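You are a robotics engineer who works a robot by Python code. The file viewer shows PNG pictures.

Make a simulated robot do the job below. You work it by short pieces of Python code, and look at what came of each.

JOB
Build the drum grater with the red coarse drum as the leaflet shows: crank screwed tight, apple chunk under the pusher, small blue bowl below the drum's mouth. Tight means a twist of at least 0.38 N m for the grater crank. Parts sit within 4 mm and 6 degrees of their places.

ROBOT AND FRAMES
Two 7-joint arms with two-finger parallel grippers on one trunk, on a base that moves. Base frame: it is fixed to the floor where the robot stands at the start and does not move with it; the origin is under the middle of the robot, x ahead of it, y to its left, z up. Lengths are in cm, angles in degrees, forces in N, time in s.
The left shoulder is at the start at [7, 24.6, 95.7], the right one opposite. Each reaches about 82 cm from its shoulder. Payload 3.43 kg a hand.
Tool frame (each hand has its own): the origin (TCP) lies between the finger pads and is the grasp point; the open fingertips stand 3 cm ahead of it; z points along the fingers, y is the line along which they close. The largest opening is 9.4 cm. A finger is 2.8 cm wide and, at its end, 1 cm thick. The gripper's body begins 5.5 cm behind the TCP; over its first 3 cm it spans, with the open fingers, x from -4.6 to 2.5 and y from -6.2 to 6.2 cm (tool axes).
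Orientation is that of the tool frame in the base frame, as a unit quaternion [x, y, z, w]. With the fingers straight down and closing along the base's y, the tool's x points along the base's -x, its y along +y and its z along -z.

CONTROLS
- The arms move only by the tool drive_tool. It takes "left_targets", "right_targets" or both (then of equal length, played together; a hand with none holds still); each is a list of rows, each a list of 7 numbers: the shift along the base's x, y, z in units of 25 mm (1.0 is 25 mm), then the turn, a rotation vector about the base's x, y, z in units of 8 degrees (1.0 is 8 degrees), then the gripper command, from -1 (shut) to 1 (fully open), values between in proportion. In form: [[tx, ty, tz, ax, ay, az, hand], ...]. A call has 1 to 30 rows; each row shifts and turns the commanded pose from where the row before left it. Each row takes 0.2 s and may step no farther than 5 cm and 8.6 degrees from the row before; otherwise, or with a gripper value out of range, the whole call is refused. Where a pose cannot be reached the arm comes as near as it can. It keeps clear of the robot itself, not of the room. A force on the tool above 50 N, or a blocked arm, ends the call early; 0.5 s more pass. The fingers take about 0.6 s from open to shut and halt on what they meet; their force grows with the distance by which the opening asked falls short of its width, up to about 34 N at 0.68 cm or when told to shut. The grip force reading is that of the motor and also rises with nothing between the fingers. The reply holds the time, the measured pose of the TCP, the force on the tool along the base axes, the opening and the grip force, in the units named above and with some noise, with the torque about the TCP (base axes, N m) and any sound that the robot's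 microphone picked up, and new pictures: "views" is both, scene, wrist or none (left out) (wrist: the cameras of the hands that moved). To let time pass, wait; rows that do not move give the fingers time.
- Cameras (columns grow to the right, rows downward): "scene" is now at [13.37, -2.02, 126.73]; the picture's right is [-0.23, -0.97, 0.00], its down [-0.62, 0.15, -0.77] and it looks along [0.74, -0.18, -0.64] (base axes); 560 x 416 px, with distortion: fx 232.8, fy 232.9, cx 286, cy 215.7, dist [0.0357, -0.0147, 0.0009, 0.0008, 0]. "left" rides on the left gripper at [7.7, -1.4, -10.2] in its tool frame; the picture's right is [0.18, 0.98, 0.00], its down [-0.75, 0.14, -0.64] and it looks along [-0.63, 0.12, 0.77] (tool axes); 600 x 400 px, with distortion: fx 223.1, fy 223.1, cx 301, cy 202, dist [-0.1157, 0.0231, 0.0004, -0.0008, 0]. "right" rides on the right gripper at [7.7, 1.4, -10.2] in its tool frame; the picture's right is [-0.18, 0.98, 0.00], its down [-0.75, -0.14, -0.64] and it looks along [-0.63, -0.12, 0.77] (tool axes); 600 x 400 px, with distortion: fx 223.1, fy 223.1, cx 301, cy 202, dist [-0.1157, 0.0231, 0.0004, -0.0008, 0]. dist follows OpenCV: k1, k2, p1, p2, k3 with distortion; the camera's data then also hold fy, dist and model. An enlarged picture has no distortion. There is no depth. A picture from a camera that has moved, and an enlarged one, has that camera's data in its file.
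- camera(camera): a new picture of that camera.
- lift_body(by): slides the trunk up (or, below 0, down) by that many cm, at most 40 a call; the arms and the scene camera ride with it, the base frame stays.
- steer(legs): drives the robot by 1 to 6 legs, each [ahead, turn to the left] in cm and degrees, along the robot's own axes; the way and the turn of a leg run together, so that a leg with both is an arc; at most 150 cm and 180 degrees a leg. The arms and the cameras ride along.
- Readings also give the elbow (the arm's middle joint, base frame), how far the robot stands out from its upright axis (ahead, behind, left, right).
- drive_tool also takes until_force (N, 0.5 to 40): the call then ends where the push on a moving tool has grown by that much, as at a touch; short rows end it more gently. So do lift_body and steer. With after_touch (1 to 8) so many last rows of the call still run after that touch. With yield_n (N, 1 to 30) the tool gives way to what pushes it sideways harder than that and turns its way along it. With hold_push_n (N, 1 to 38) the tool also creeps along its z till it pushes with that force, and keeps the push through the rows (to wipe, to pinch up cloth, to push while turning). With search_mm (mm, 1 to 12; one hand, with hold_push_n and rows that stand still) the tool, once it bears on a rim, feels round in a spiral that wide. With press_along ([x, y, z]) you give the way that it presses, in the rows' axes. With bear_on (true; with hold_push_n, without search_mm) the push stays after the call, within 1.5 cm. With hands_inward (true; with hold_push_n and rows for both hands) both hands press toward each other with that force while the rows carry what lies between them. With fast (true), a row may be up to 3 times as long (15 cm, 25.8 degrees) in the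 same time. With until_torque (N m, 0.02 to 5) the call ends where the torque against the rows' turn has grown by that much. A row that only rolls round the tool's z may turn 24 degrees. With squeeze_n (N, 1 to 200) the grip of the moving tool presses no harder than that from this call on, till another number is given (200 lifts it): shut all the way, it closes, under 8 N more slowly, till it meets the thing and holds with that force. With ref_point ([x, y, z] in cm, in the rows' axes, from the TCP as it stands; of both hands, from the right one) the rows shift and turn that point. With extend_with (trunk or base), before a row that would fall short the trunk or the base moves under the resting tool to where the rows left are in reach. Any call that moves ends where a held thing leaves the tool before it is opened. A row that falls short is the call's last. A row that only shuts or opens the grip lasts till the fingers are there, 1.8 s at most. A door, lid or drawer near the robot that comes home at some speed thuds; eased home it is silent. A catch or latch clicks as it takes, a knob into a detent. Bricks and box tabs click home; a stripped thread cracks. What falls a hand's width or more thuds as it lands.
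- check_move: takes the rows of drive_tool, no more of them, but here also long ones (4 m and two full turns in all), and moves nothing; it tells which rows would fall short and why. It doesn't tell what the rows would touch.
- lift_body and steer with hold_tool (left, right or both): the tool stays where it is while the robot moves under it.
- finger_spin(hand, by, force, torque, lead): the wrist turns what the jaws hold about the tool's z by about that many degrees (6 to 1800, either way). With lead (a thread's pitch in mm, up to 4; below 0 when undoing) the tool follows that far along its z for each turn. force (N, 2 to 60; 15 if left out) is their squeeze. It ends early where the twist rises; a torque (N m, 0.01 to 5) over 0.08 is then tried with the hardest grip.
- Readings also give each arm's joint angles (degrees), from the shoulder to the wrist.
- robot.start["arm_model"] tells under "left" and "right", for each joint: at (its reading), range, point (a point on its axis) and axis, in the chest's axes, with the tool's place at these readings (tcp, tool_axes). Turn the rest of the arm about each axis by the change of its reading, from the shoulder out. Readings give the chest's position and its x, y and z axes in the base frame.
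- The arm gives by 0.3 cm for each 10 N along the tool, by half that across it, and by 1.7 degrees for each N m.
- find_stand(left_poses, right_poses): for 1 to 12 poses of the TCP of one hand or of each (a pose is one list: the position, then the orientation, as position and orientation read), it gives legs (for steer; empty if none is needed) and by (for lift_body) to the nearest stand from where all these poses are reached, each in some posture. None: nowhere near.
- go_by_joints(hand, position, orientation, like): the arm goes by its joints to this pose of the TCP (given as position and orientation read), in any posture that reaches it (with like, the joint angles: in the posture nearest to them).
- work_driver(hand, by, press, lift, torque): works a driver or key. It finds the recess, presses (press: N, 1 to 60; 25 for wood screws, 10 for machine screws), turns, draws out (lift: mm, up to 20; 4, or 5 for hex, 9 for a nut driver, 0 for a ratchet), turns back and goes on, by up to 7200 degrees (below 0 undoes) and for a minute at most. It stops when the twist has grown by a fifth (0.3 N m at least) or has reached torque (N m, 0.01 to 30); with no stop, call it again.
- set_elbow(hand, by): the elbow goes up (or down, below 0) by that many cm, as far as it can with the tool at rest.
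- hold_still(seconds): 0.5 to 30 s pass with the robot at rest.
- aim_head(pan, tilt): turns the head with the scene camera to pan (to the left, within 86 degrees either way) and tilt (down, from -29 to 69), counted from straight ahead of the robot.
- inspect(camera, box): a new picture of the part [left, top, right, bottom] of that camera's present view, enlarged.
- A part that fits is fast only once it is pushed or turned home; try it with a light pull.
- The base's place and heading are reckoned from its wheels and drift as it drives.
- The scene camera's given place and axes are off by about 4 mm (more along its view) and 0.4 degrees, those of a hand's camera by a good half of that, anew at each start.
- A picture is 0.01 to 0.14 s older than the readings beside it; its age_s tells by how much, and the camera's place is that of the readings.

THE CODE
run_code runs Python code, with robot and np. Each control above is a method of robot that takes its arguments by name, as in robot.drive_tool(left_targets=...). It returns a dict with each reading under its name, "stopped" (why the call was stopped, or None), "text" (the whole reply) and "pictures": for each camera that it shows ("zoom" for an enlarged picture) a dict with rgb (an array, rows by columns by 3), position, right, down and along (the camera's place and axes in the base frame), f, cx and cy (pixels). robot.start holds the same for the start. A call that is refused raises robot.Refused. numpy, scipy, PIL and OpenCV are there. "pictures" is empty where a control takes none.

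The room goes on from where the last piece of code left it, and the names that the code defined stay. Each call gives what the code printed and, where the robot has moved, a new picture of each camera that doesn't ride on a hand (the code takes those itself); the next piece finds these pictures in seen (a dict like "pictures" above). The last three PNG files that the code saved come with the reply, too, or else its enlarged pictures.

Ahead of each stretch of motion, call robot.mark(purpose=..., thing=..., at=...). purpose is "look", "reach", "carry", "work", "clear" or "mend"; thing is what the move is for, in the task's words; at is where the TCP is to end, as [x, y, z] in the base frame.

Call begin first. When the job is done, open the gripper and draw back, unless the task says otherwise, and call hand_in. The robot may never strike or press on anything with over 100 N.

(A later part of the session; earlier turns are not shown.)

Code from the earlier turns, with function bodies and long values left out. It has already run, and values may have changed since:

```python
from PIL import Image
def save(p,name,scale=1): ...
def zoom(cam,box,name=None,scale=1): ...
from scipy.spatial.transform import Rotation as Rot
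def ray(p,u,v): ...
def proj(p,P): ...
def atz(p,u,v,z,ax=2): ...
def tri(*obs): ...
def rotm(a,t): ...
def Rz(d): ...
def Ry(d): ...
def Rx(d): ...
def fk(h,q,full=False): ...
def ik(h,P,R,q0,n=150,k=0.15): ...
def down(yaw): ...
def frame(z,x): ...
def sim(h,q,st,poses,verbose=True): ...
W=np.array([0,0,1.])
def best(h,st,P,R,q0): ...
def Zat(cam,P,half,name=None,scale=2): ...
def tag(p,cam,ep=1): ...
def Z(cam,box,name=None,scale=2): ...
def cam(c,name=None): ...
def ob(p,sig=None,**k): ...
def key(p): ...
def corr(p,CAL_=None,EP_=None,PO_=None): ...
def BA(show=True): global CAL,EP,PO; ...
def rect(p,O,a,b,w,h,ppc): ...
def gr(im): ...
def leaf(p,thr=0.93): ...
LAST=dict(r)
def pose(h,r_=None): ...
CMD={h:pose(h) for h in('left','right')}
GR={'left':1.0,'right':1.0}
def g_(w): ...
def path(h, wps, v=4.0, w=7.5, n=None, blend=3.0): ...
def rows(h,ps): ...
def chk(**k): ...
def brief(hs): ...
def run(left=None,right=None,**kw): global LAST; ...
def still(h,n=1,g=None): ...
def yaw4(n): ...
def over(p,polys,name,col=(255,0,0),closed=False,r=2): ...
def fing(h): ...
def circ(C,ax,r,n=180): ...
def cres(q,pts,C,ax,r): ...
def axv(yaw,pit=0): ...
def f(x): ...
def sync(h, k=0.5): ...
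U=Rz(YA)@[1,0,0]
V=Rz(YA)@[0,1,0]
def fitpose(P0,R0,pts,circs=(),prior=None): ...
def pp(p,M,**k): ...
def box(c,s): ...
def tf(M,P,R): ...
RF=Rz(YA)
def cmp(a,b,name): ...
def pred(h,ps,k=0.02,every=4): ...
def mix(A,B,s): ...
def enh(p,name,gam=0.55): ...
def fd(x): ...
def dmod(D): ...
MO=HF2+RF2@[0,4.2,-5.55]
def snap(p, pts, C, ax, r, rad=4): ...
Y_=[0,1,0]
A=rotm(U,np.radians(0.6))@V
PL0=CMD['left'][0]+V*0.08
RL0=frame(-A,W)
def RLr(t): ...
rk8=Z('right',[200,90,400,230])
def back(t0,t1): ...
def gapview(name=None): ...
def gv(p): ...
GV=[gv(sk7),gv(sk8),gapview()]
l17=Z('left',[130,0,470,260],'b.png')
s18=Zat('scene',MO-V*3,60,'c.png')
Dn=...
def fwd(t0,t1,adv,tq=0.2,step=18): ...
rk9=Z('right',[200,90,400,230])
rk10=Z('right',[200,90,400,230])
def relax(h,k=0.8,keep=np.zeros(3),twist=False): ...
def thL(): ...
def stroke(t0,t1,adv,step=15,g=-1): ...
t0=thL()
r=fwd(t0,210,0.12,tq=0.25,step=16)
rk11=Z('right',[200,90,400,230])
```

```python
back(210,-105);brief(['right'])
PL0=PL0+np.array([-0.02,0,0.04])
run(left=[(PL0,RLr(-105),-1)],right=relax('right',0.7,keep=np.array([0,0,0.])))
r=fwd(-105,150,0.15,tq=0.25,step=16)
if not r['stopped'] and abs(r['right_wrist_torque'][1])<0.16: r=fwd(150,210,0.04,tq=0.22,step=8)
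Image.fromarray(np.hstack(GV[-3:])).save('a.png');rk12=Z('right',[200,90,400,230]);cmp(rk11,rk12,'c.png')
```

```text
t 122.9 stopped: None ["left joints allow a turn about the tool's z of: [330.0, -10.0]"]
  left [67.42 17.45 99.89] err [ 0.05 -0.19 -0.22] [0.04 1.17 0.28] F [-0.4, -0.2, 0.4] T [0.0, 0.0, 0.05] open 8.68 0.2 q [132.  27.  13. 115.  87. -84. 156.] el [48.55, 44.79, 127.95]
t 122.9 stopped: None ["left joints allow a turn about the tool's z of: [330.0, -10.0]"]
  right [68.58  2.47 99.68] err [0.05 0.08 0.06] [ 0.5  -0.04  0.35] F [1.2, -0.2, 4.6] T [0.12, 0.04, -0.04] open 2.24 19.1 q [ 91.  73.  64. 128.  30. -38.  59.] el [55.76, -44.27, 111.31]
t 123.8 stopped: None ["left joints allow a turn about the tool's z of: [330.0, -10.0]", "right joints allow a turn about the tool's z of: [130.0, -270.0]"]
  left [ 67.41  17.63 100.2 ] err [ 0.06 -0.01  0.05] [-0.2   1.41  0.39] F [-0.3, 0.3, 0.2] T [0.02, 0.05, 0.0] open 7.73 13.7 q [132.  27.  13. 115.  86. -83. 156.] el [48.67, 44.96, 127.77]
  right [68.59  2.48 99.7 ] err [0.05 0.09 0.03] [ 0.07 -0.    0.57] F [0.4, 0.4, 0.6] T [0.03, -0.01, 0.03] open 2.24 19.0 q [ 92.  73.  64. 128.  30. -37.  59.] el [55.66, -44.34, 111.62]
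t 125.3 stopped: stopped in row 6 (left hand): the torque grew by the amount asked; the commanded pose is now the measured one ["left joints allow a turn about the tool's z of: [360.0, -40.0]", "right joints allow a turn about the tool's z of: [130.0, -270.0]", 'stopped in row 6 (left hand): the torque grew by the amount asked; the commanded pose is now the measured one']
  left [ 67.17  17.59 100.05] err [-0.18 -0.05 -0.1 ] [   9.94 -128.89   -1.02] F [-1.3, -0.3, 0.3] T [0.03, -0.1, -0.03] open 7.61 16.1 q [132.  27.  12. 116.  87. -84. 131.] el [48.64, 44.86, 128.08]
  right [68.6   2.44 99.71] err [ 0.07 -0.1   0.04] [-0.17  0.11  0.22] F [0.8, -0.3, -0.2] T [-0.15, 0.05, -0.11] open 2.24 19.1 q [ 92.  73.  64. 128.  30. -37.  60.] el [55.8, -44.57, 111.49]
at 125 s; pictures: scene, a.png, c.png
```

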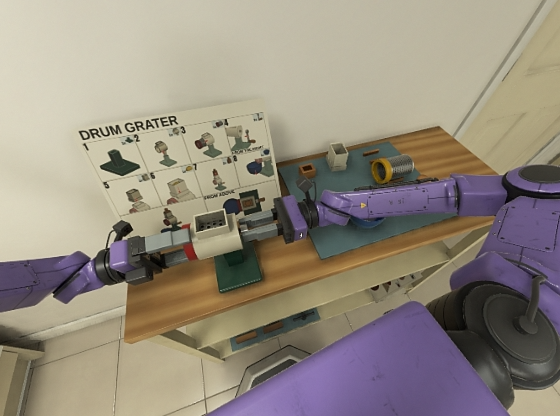

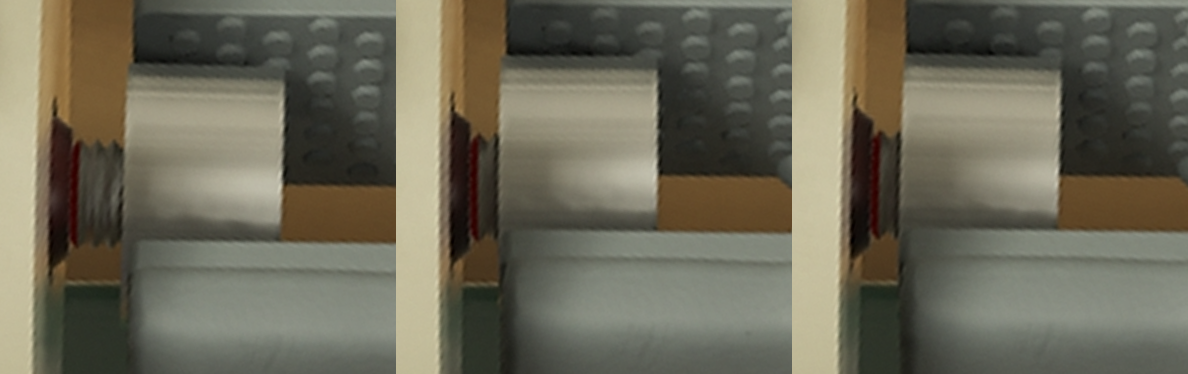

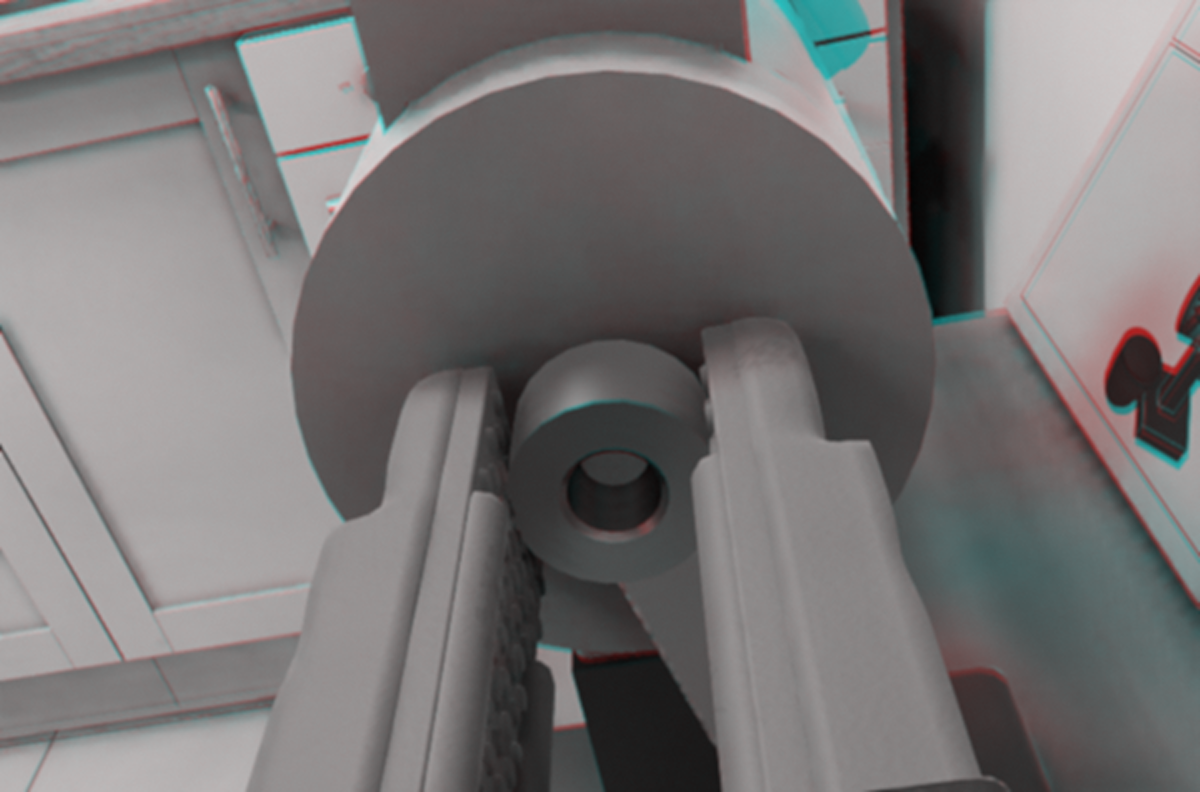

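```python
t0=thL();print(t0)
r=fwd(t0,t0+50,0.03,tq=0.33,step=7)
print('twist L,R',np.array(r['left_wrist_torque'])@A,np.array(r['right_wrist_torque'])@A)
Image.fromarray(np.hstack(GV[-3:])).save('a.png');s19=Zat('scene',MO-V*3,60,'c.png')
```

```text
-80.72744127579588
t 128.1 stopped: None ["left joints allow a turn about the tool's z of: [320.0, -90.0]", "right joints allow a turn about the tool's z of: [130.0, -270.0]"]
  left [ 67.42  17.65 100.03] err [ 0.07  0.01 -0.12] [ 0.24  0.84 -0.26] F [-2.8, -0.5, -0.2] T [0.12, 0.2, -0.17] open 7.61 16.1 q [132.  28.  13. 115.  84. -82.  82.] el [48.27, 45.34, 127.46]
  right [68.63  2.46 99.7 ] err [ 0.03 -0.01 -0.01] [ 0.36 -0.33  0.46] F [1.2, 0.1, -0.1] T [0.15, -0.04, -0.01] open 2.24 18.9 q [ 92.  73.  64. 128.  30. -38.  59.] el [55.54, -44.68, 111.15]
twist L,R 0.18864893426312726 -0.05123612848469857
at 128 s; pictures: scene, a.png, c.png
```

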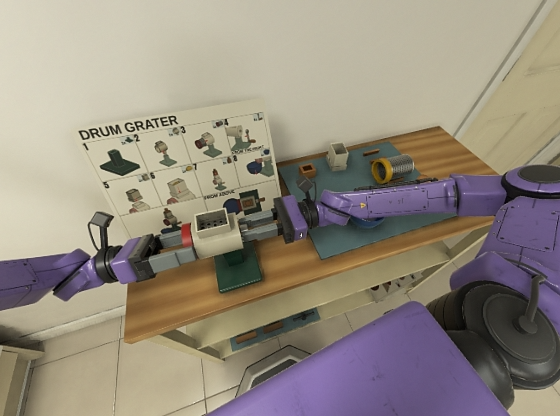

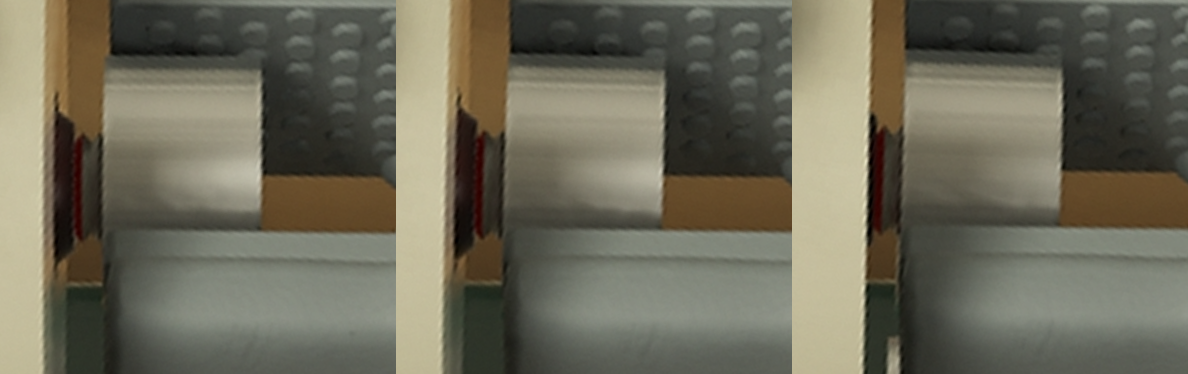

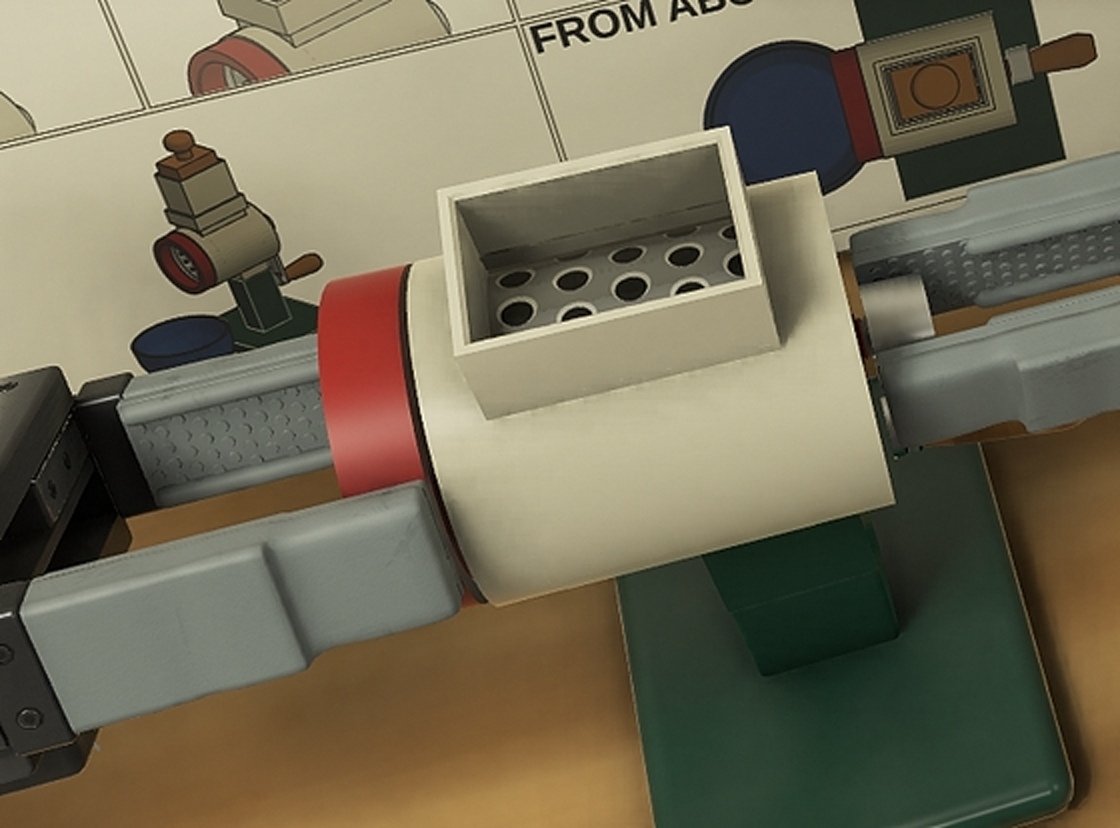

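```python
t0=t0+50
PL0=PL0+V*0.17+np.array([-0.04,0,-0.03])
back(t0,-105);brief(['right'])
l20=Z('left',[130,0,470,260]);cmp(l17,l20,'b.png');s20=Zat('scene',MO-V*3,60,'c.png');GV.append(gapview())
run(left=[(PL0,RLr(-105),-1)])
r=fwd(-105,100,0.13,tq=0.33,step=13)
print('twist L,R',np.array(r['left_wrist_torque'])@A,np.array(r['right_wrist_torque'])@A)
Image.fromarray(np.hstack(GV[-3:])).save('a.png')
```

```text
t 129.5 stopped: None ["left joints allow a turn about the tool's z of: [330.0, -10.0]"]
  left [ 67.45  17.9  100.13] err [0.15 0.09 0.01] [-0.21  0.35 -0.02] F [-0.9, 0.5, -1.2] T [-0.04, -0.03, -0.01] open 8.72 0.0 q [132.  27.  12. 115.  86. -84. 156.] el [48.69, 44.73, 127.56]
t 129.5 stopped: None ["left joints allow a turn about the tool's z of: [330.0, -10.0]"]
  right [68.58  2.46 99.66] err [-0.02 -0.01 -0.05] [ 0.01 -0.23  0.23] F [-0.9, 0.8, -0.9] T [-0.14, -0.06, 0.05] open 2.24 19.1 q [ 92.  73.  64. 128.  30. -37.  60.] el [55.68, -44.73, 111.2]
t 130.7 stopped: None ["left joints allow a turn about the tool's z of: [330.0, -10.0]"]
  left [ 67.48  17.93 100.12] err [0.18 0.12 0.  ] [-0.21  0.35 -0.02] F [0.8, -1.2, 0.6] T [-0.05, 0.02, 0.03] open 7.56 12.8 q [132.  27.  12. 115.  86. -84. 156.] el [48.75, 44.66, 127.88]
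t 135.1 stopped: None ["left joints allow a turn about the tool's z of: [190.0, -220.0]", "right joints allow a turn about the tool's z of: [130.0, -270.0]"]
  left [67.45 17.89 99.97] err [ 0.15  0.08 -0.15] [0.32 0.   0.09] F [2.4, 2.1, 0.1] T [0.06, 0.1, 0.09] open 7.55 16.4 q [131.  32.  16. 115.  80. -79. -48.] el [47.52, 46.78, 126.66]
  right [68.55  2.66 99.74] err [-0.04  0.06  0.03] [ 0.3  -0.39  0.4 ] F [-1.3, -2.3, -0.8] T [-0.09, -0.06, 0.27] open 2.24 19.1 q [ 92.  73.  64. 128.  30. -37.  59.] el [55.67, -44.53, 111.46]
twist L,R 0.09615702935190665 -0.050252730309941554
at 135 s; pictures: scene, b.png, c.png, a.png
```

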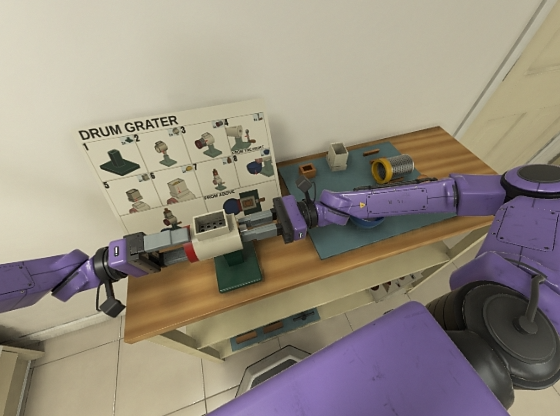

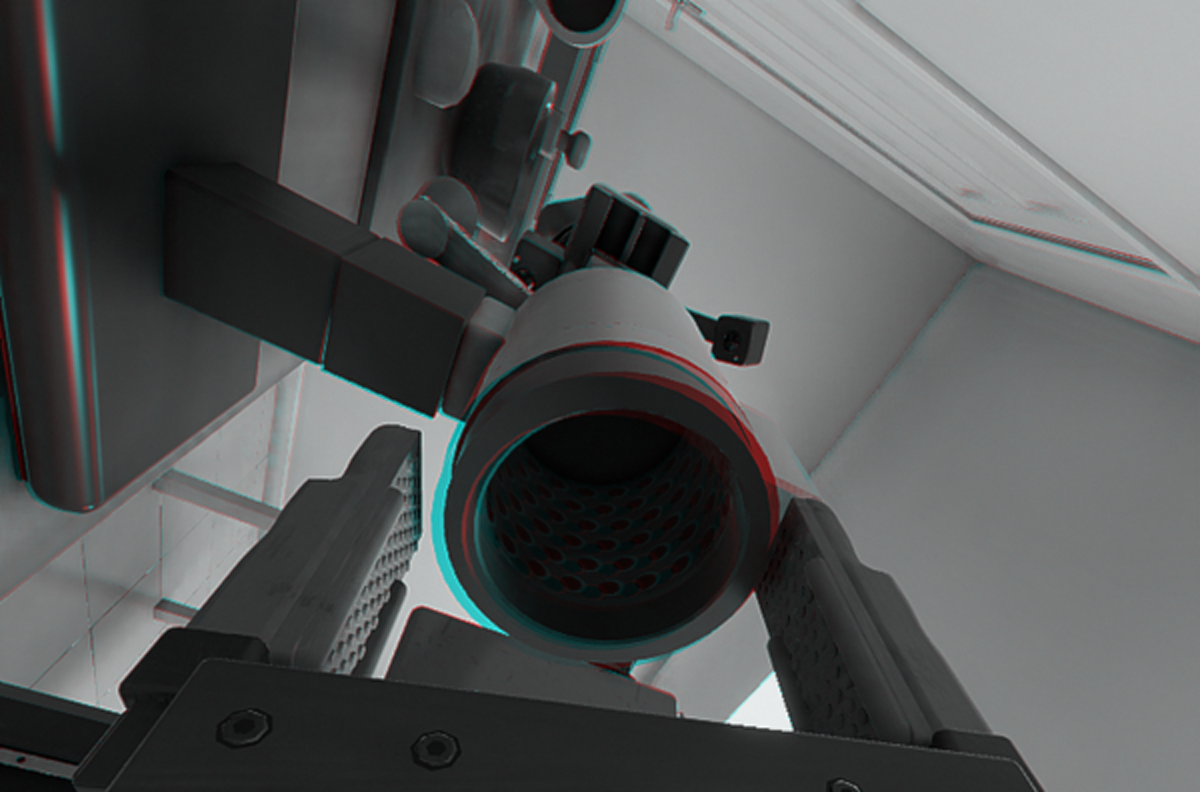

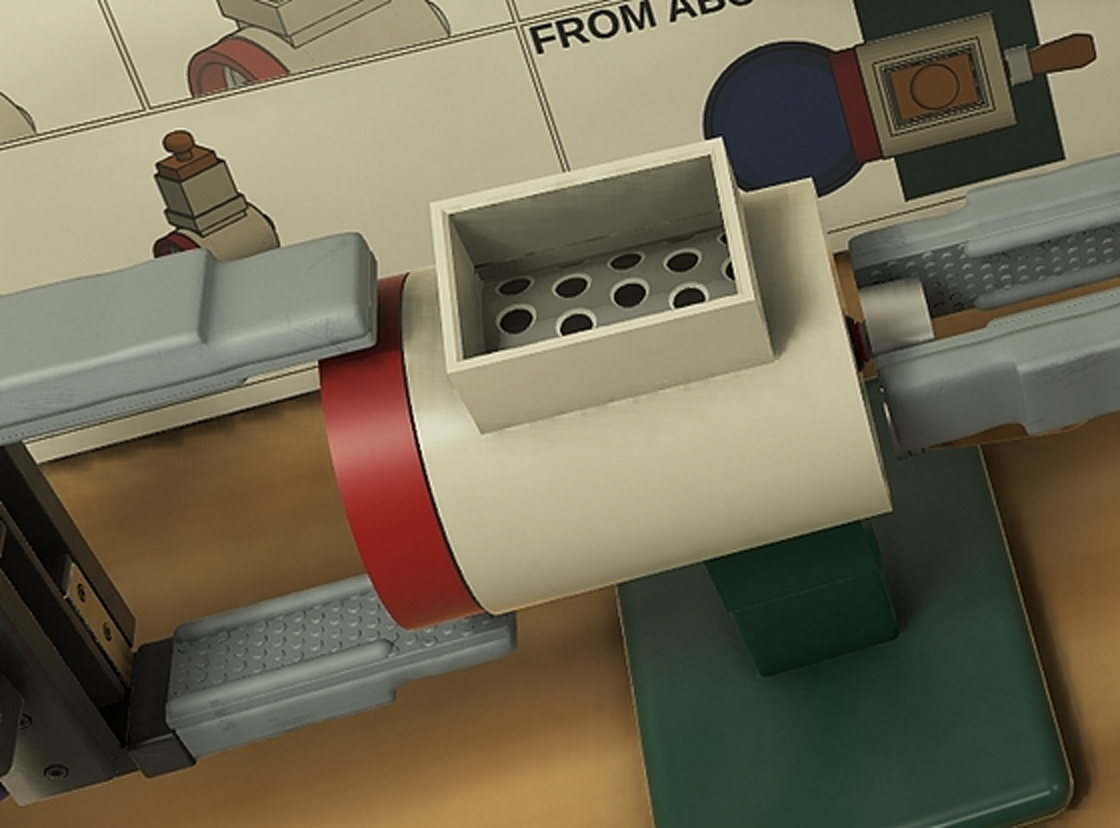

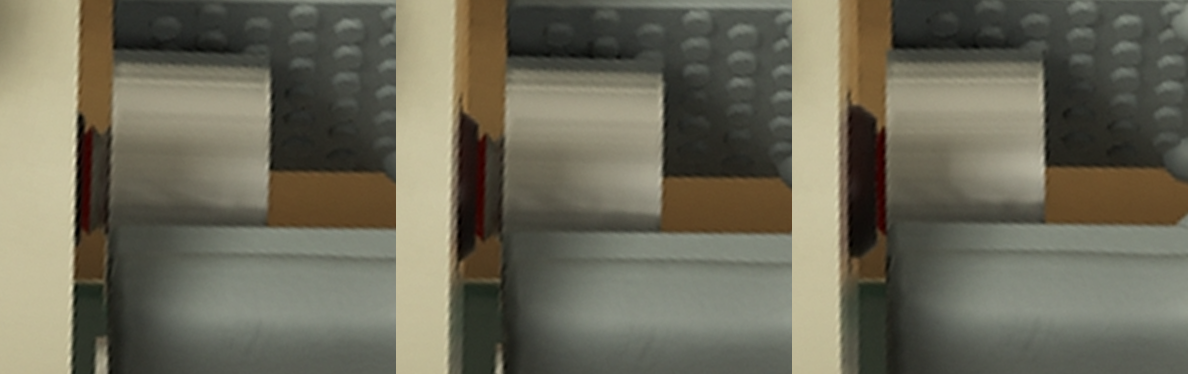

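```python
def tw(): print('twist L,R',round(np.array(LAST['left_wrist_torque'])@A,3),round(np.array(LAST['right_wrist_torque'])@A,3),'th',round(thL(),1))
run(right=relax('right',0.7),squeeze_n=200)
r=fwd(100,205,0.05,tq=0.2,step=5);tw()
Image.fromarray(np.hstack(GV[-3:])).save('a.png');rk13=Z('right',[200,90,400,230]);cmp(rk12,rk13,'c.png')
```

```text
t 135.6 stopped: None ["right joints allow a turn about the tool's z of: [130.0, -270.0]"]
  right [68.5   2.65 99.72] err [-0.08  0.1   0.02] [ 0.36 -0.44 -0.09] F [-0.8, -1.2, -0.8] T [-0.03, -0.01, 0.2] open 2.25 33.2 q [ 92.  73.  64. 128.  30. -37.  59.] el [55.67, -44.53, 111.46]
t 141.2 stopped: stopped in row 22 (left hand): the torque grew by the amount asked; the commanded pose is now the measured one ["left joints allow a turn about the tool's z of: [100.0, -310.0]", "right joints allow a turn about the tool's z of: [130.0, -270.0]", 'stopped in row 22 (left hand): the torque grew by the amount asked; the commanded pose is now the measured one']
  left [ 67.38  17.77 100.18] err [ 0.08 -0.04  0.06] [-1.03 14.31  0.36] F [0.4, 0.0, 0.5] T [0.04, -0.22, -0.06] open 7.54 15.9 q [ 129.   38.   20.  115.   73.  -74. -138.] el [46.67, 48.72, 125.36]
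  right [68.54  2.58 99.79] err [-0.03 -0.02  0.09] [ 0.4  -0.04 -0.49] F [-0.8, 0.0, 1.2] T [0.02, 0.21, 0.13] open 2.25 32.8 q [ 91.  73.  64. 128.  31. -37.  58.] el [55.67, -44.53, 111.46]
twist L,R -0.223 0.209 th 190.7
at 141 s; pictures: scene, a.png, c.png
```

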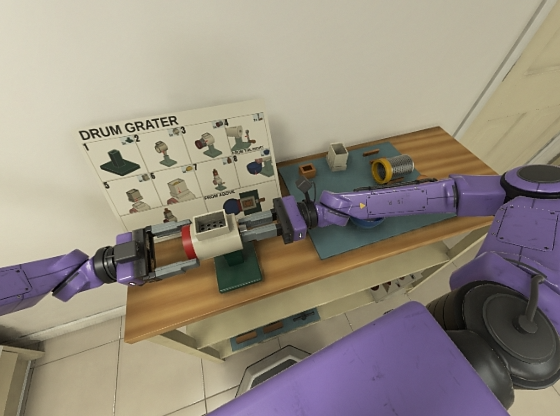

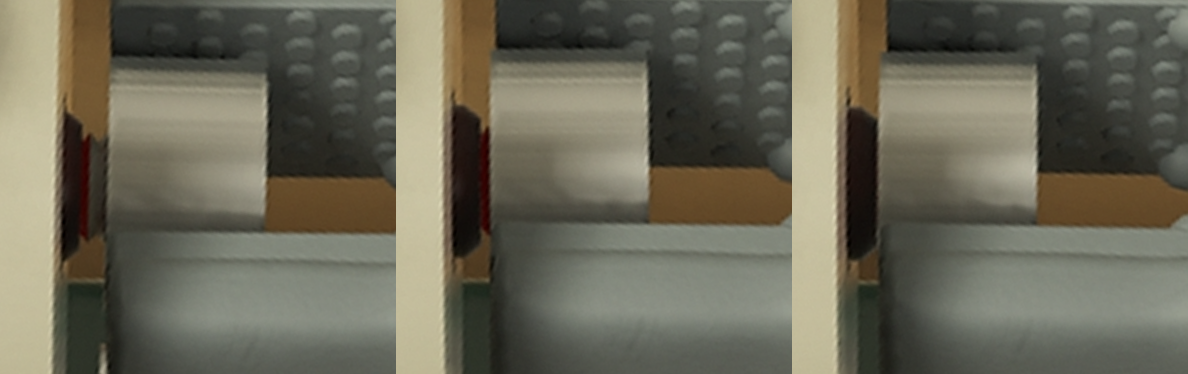

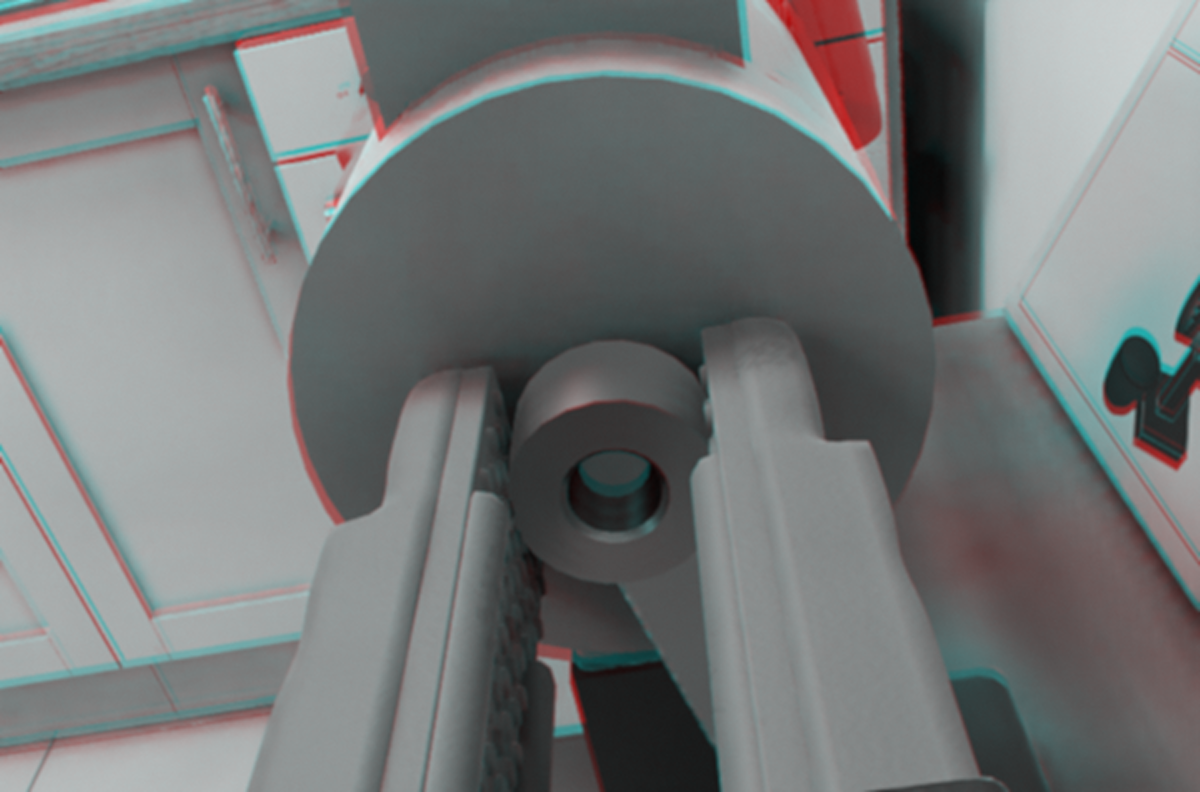

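```python
def tstep(d,n=2):
    P,R=CMD['left'];run(left=[(P,rotm(-A,np.radians(d*i/n))@R,-1) for i in range(1,n+1)],squeeze_n=200);brief(['right']);tw()
    return -np.array(LAST['right_wrist_torque'])@A
t=tstep(3,3)
for i in range(3):
    if t>0.47: break
    t=tstep(3 if t<0.33 else 2)
rk14=Z('right',[200,90,400,230]);cmp(rk13,rk14,'c.png');s21=Zat('scene',MO-V*3,60,'b.png')
```

```text
t 142.1 stopped: None ["left joints allow a turn about the tool's z of: [100.0, -310.0]"]
  left [ 67.38  17.76 100.15] err [ 0.   -0.01 -0.03] [-0.39  1.73 -0.12] F [1.2, 0.0, -1.5] T [-0.07, 0.31, -0.01] open 7.46 32.4 q [ 129.   38.   20.  115.   73.  -74. -139.] el [46.86, 48.66, 125.11]
t 142.1 stopped: None ["left joints allow a turn about the tool's z of: [100.0, -310.0]"]
  right [68.55  2.57 99.8 ] err [ 0.01 -0.01  0.01] [ 0.09 -1.09  0.05] F [-0.9, 0.5, -0.7] T [0.01, -0.28, 0.16] open 2.25 33.2 q [ 91.  73.  64. 128.  30. -37.  58.] el [55.67, -44.53, 111.46]
twist L,R 0.314 -0.278 th 191.9
t 142.8 stopped: None ["left joints allow a turn about the tool's z of: [30.0, -310.0]"]
  left [ 67.38  17.76 100.14] err [ 0.   -0.01 -0.04] [-0.41  1.78 -0.28] F [0.2, 1.5, 0.5] T [-0.02, 0.42, -0.02] open 7.46 32.9 q [ 129.   38.   20.  115.   73.  -74. -142.] el [46.84, 48.82, 125.02]
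t 142.8 stopped: None ["left joints allow a turn about the tool's z of: [30.0, -310.0]"]
  right [68.55  2.57 99.8 ] err [ 0.01 -0.01  0.01] [ 0.04 -1.26 -0.12] F [-1.2, -0.1, -1.3] T [0.02, -0.44, 0.21] open 2.26 33.2 q [ 91.  73.  64. 128.  30. -37.  57.] el [55.67, -44.53, 111.46]
twist L,R 0.42 -0.438 th 194.8
t 143.8 stopped: None ["left joints allow a turn about the tool's z of: [30.0, -310.0]"]
  left [ 67.4   17.75 100.13] err [ 0.02 -0.02 -0.05] [-0.45  1.75 -0.1 ] F [-0.9, 1.0, 0.2] T [-0.15, 0.5, -0.21] open 7.46 31.8 q [ 128.   38.   20.  115.   72.  -74. -144.] el [46.28, 48.73, 124.89]
t 143.8 stopped: None ["left joints allow a turn about the tool's z of: [30.0, -310.0]"]
  right [68.55  2.56 99.82] err [ 0.01 -0.02  0.03] [-0.08 -1.26 -0.24] F [-1.1, -0.6, -0.4] T [-0.03, -0.49, 0.14] open 2.26 33.3 q [ 91.  73.  64. 128.  30. -37.  57.] el [55.51, -44.48, 111.53]
twist L,R 0.508 -0.485 th 196.9
at 144 s; pictures: scene, c.png, b.png
```

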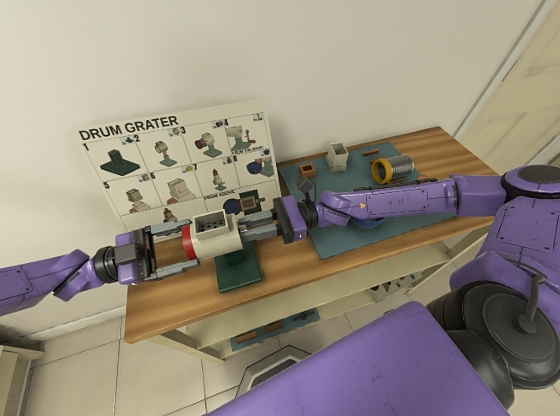

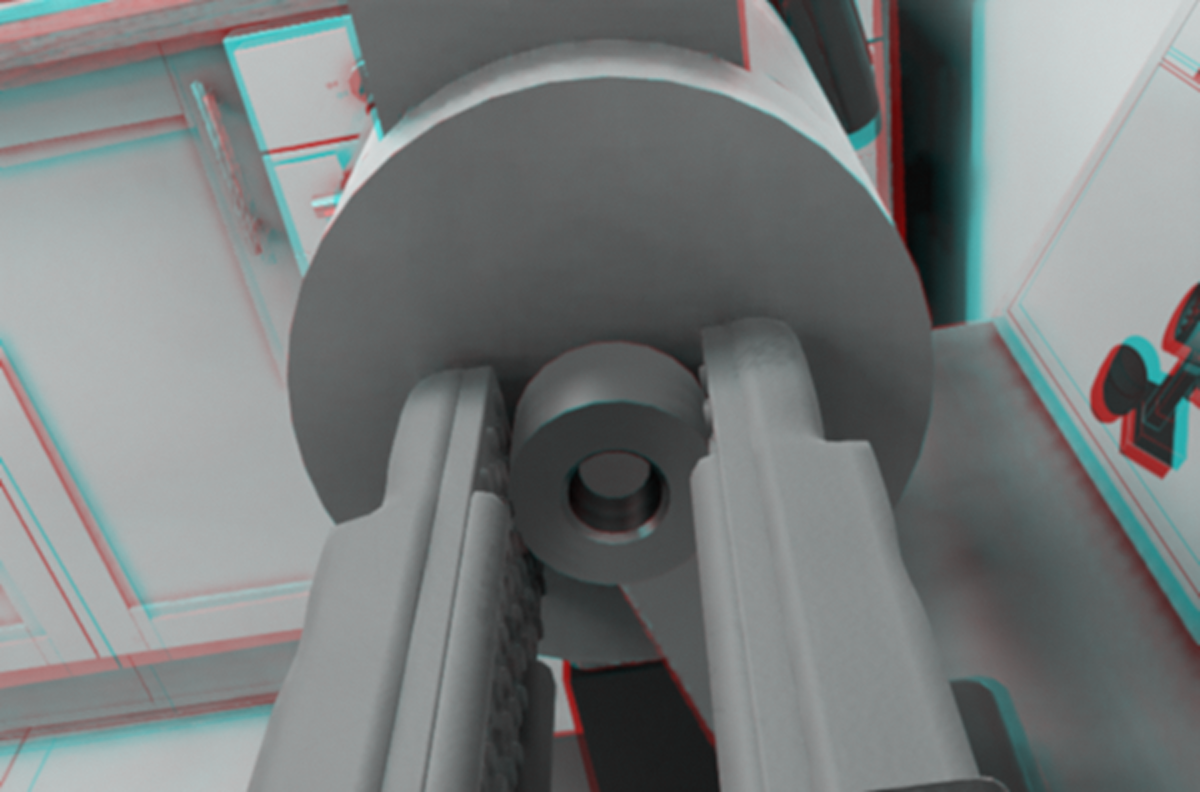

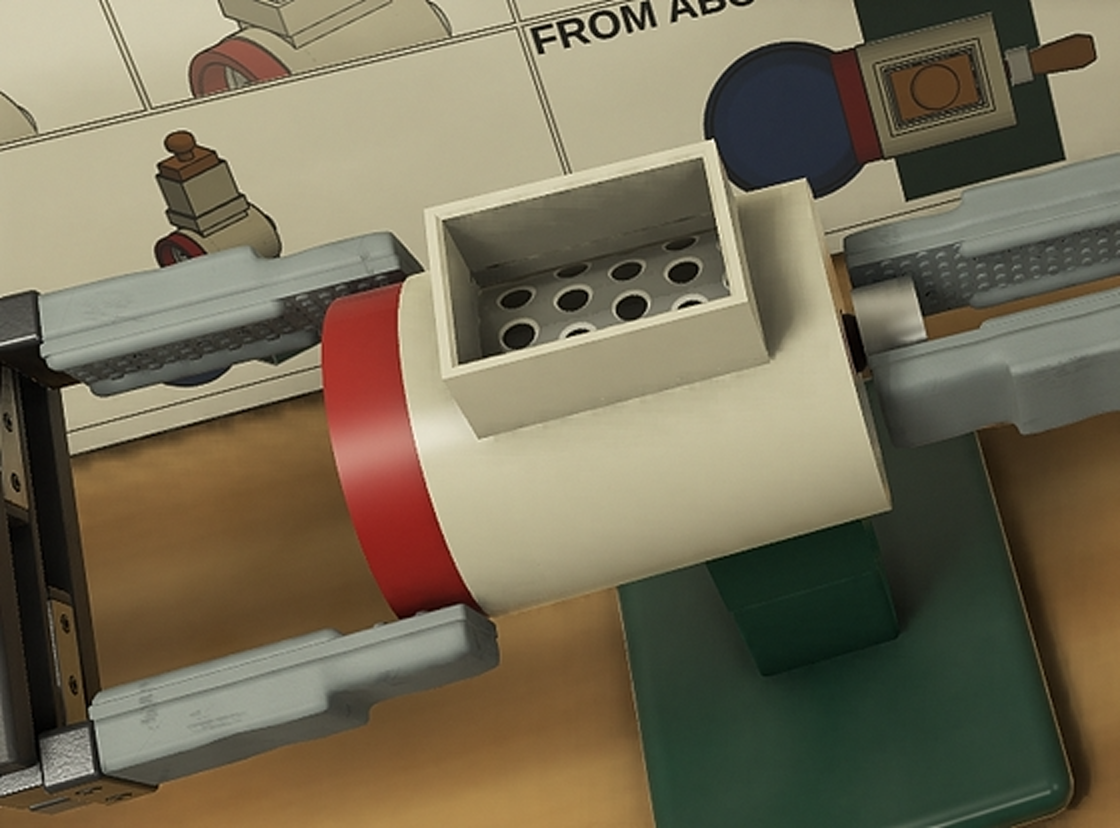

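```python
t=tstep(1.5)
P0,R0_=CMD['right']
robot.mark(purpose='clear',thing='grater crank',at=[float(x) for x in P0-V*4])
run(right=still('right',1,g_(4.2)))
run(right=path('right',[(P0-V*4,)],v=1.5));brief(['left'])
rk15=Z('right',[150,30,450,260],'a.png');l21=Z('left',[130,0,470,260],'b.png');s22=Zat('scene',MO-V*7,60,'c.png')
```

```text
t 144.7 stopped: None ["left joints allow a turn about the tool's z of: [90.0, -320.0]"]
  left [ 67.41  17.75 100.13] err [ 0.03 -0.02 -0.05] [-0.35  1.75 -0.3 ] F [-2.0, 1.4, -0.5] T [-0.08, 0.57, -0.19] open 7.46 31.7 q [ 128.   38.   20.  115.   72.  -74. -145.] el [46.69, 49.06, 124.78]
t 144.7 stopped: None ["left joints allow a turn about the tool's z of: [90.0, -320.0]"]
  right [68.55  2.56 99.82] err [ 0.01 -0.02  0.03] [-0.04 -0.63 -0.06] F [-0.4, -0.8, 0.1] T [0.02, -0.5, 0.0] open 2.26 33.5 q [ 91.  73.  64. 128.  30. -36.  58.] el [55.78, -44.89, 111.56]
twist L,R 0.572 -0.5 th 198.4
t 145.5 stopped: None ["right joints allow a turn about the tool's z of: [130.0, -270.0]"]
  right [68.62  2.6  99.73] err [ 0.08  0.02 -0.06] [-0.1  -0.35  0.46] F [0.2, 0.3, 0.1] T [0.01, -0.01, -0.05] open 4.16 0.1 q [ 92.  73.  64. 128.  30. -37.  59.] el [55.79, -44.63, 111.59]
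t 147.5 stopped: None ["right joints allow a turn about the tool's z of: [110.0, -240.0]"]
  right [68.91 -1.45 99.57] err [ 0.07 -0.04 -0.22] [-0.05 -0.29  0.51] F [-0.8, -0.6, 0.2] T [-0.03, 0.02, -0.02] open 4.16 0.0 q [ 95.  80.  60. 127.  25. -45.  67.] el [52.61, -45.83, 111.41]
t 147.5 stopped: None ["right joints allow a turn about the tool's z of: [110.0, -240.0]"]
  left [ 67.42  17.75 100.14] err [ 0.04 -0.02 -0.04] [-0.18  0.88 -0.1 ] F [-2.5, 0.9, 0.9] T [0.02, 0.05, -0.13] open 7.46 31.6 q [ 128.   38.   20.  115.   72.  -73. -146.] el [46.61, 48.81, 124.85]
at 148 s; pictures: scene, a.png, b.png, c.png
```

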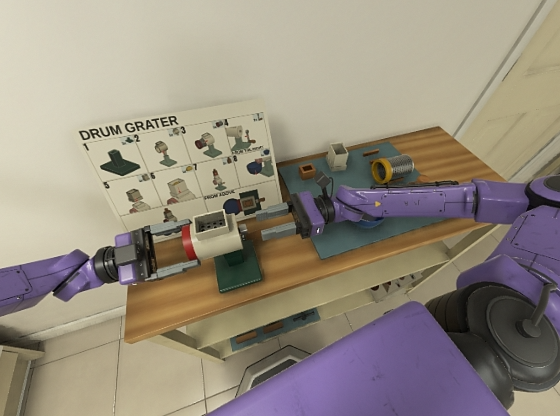

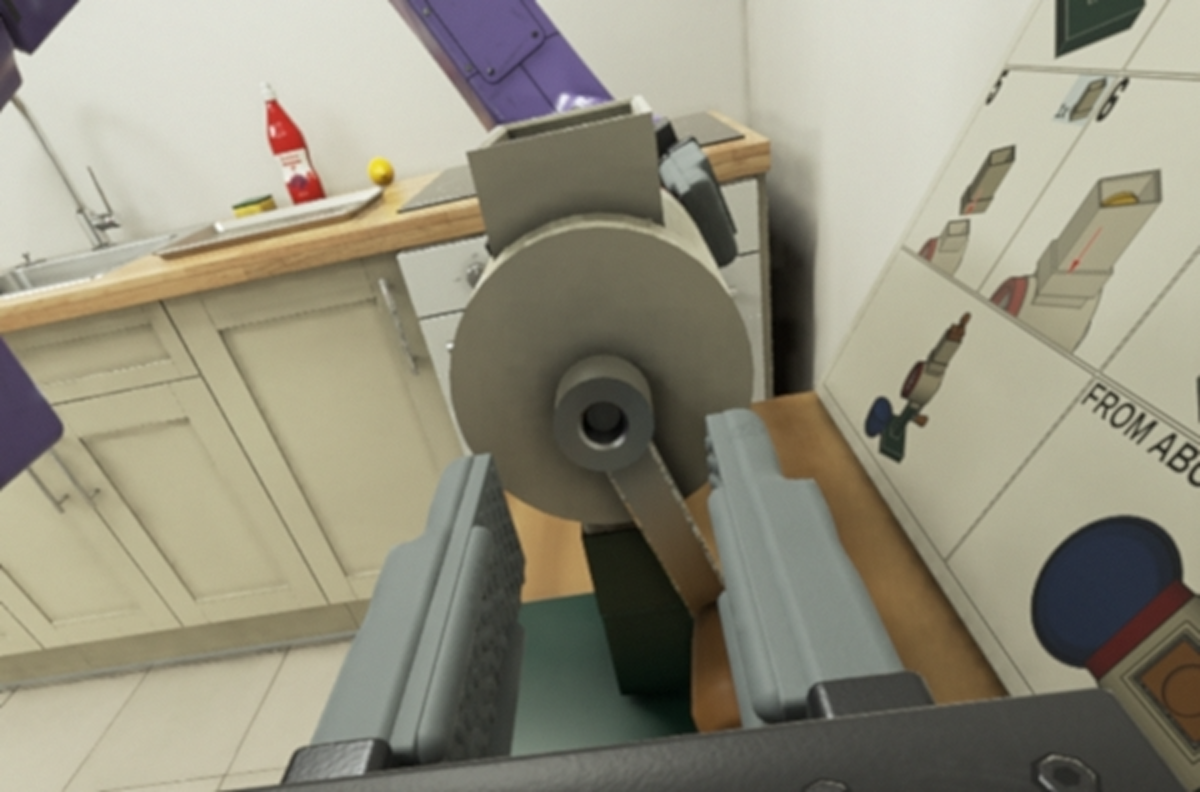

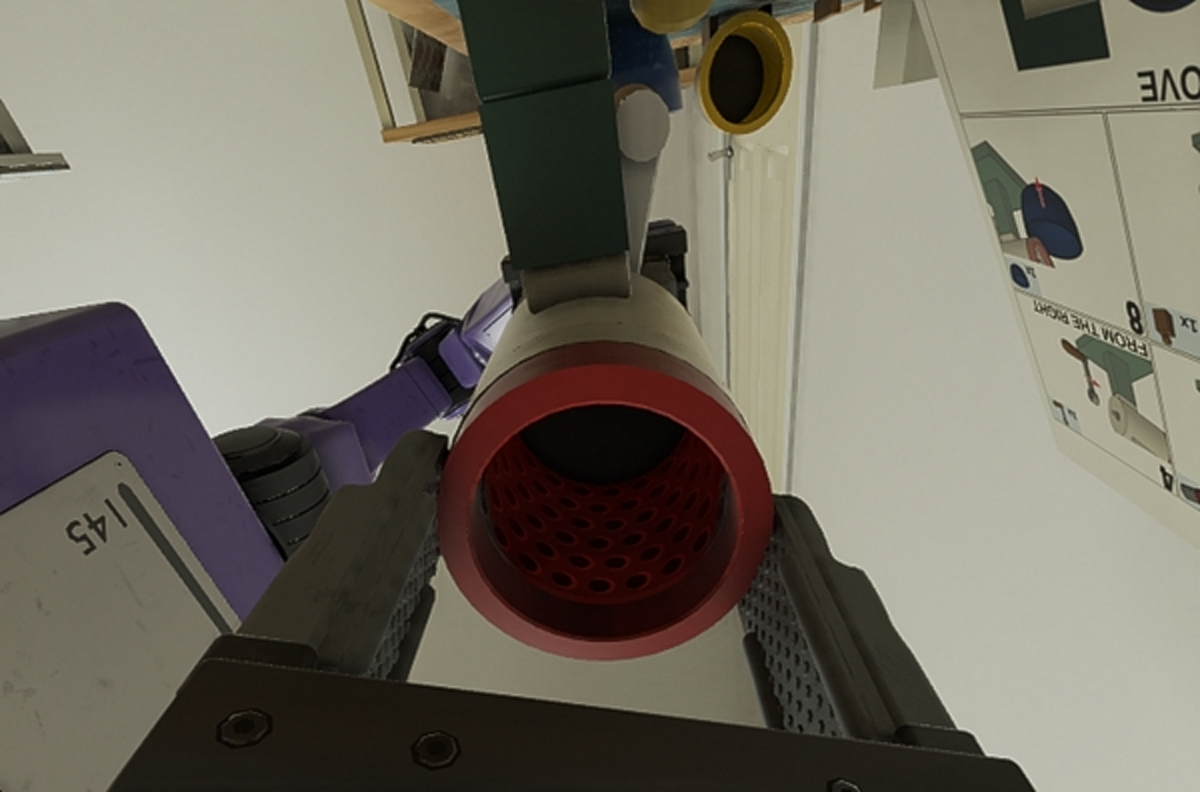

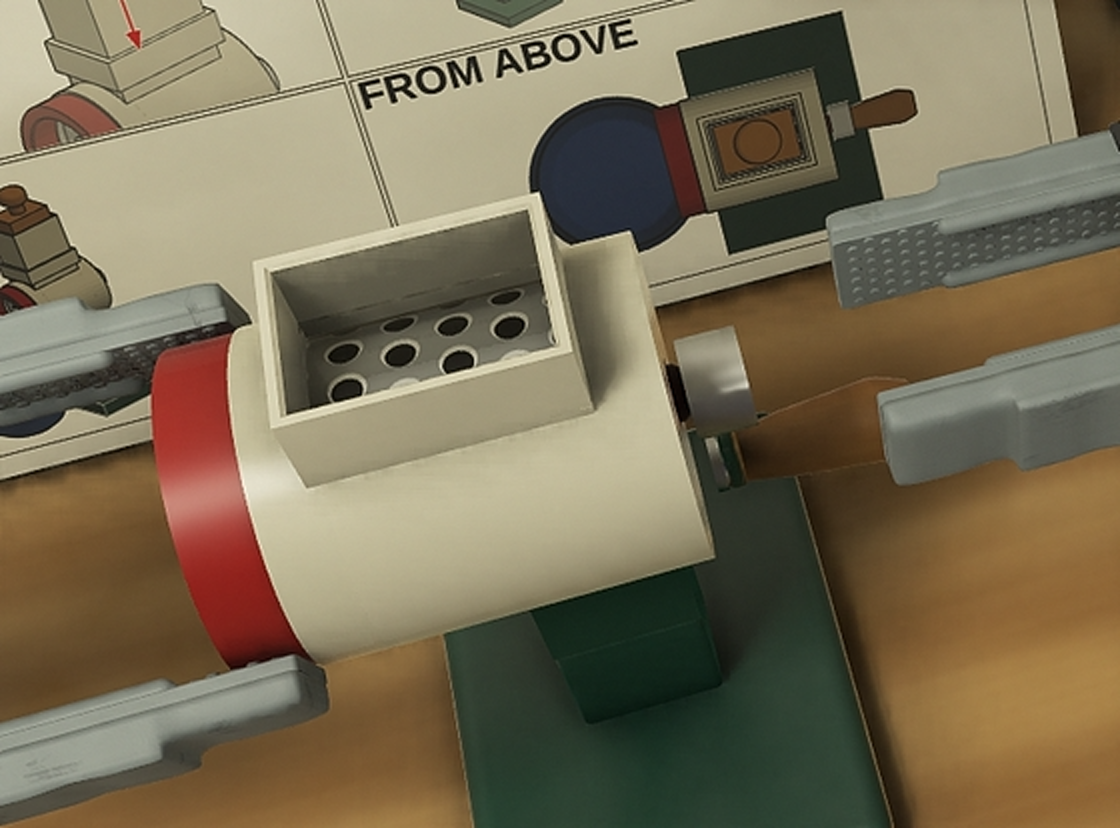

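```python
def atV(p,u,v,val):
    o,d=ray(corr(p),u,v);return o+d*(val-(o-MO)@V)/(d@V)
c=RF.T@(atV(l21,643,126,-9.0)-MO);h_=RF.T@(atV(rk15,604,424,-10.4)-MO);print(c,h_)
ang=np.degrees(np.arctan2(c[0]-h_[0],h_[2]-c[2]));print(ang)
robot.mark(purpose='work',thing='grater crank',at=[float(x) for x in CMD['left'][0]])
P,R=CMD['left']
run(left=path('left',[(P-U*0.04,rotm(A,np.radians(ang))@R)],w=6))
l22=Z('left',[130,0,470,260],'b.png')
PLs=MO+V*21+W*8
robot.mark(purpose='clear',thing='red coarse drum',at=[float(x) for x in PLs])
run(left=still('left',1,1))
rk16=Z('right',[150,30,450,260],'a.png');s23=Zat('scene',MO-V*7,60,'c.png')
print(yaw4('k'))
```

```text
[ 2.51 -9.   -7.2 ] [  0.05 -10.4   -0.23]
19.435846606206194
t 149.1 stopped: None ["left joints allow a turn about the tool's z of: [110.0, -300.0]"]
  left [ 67.39  17.76 100.17] err [ 0.05 -0.01 -0.01] [-0.25  0.74  0.05] F [-0.6, 0.7, 0.3] T [-0.04, -0.03, 0.01] open 7.46 31.7 q [ 130.   37.   19.  115.   74.  -75. -127.] el [46.89, 48.31, 125.03]
t 149.6 stopped: None ["left joints allow a turn about the tool's z of: [110.0, -300.0]"]
  left [ 67.4   17.75 100.15] err [ 0.06 -0.02 -0.03] [-0.31  0.79  0.11] F [0.5, -0.4, -0.1] T [0.01, -0.01, -0.01] open 9.36 0.1 q [ 130.   37.   19.  115.   74.  -75. -127.] el [46.89, 48.31, 125.03]
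(np.float64(-2.7530422418002662), np.float64(-3.5665546895432243), np.float64(4.300911538122081), np.float64(6.0392753187552985), array([ 96.27, -29.07,  93.54]))
at 150 s; pictures: scene, b.png, a.png, c.png
```

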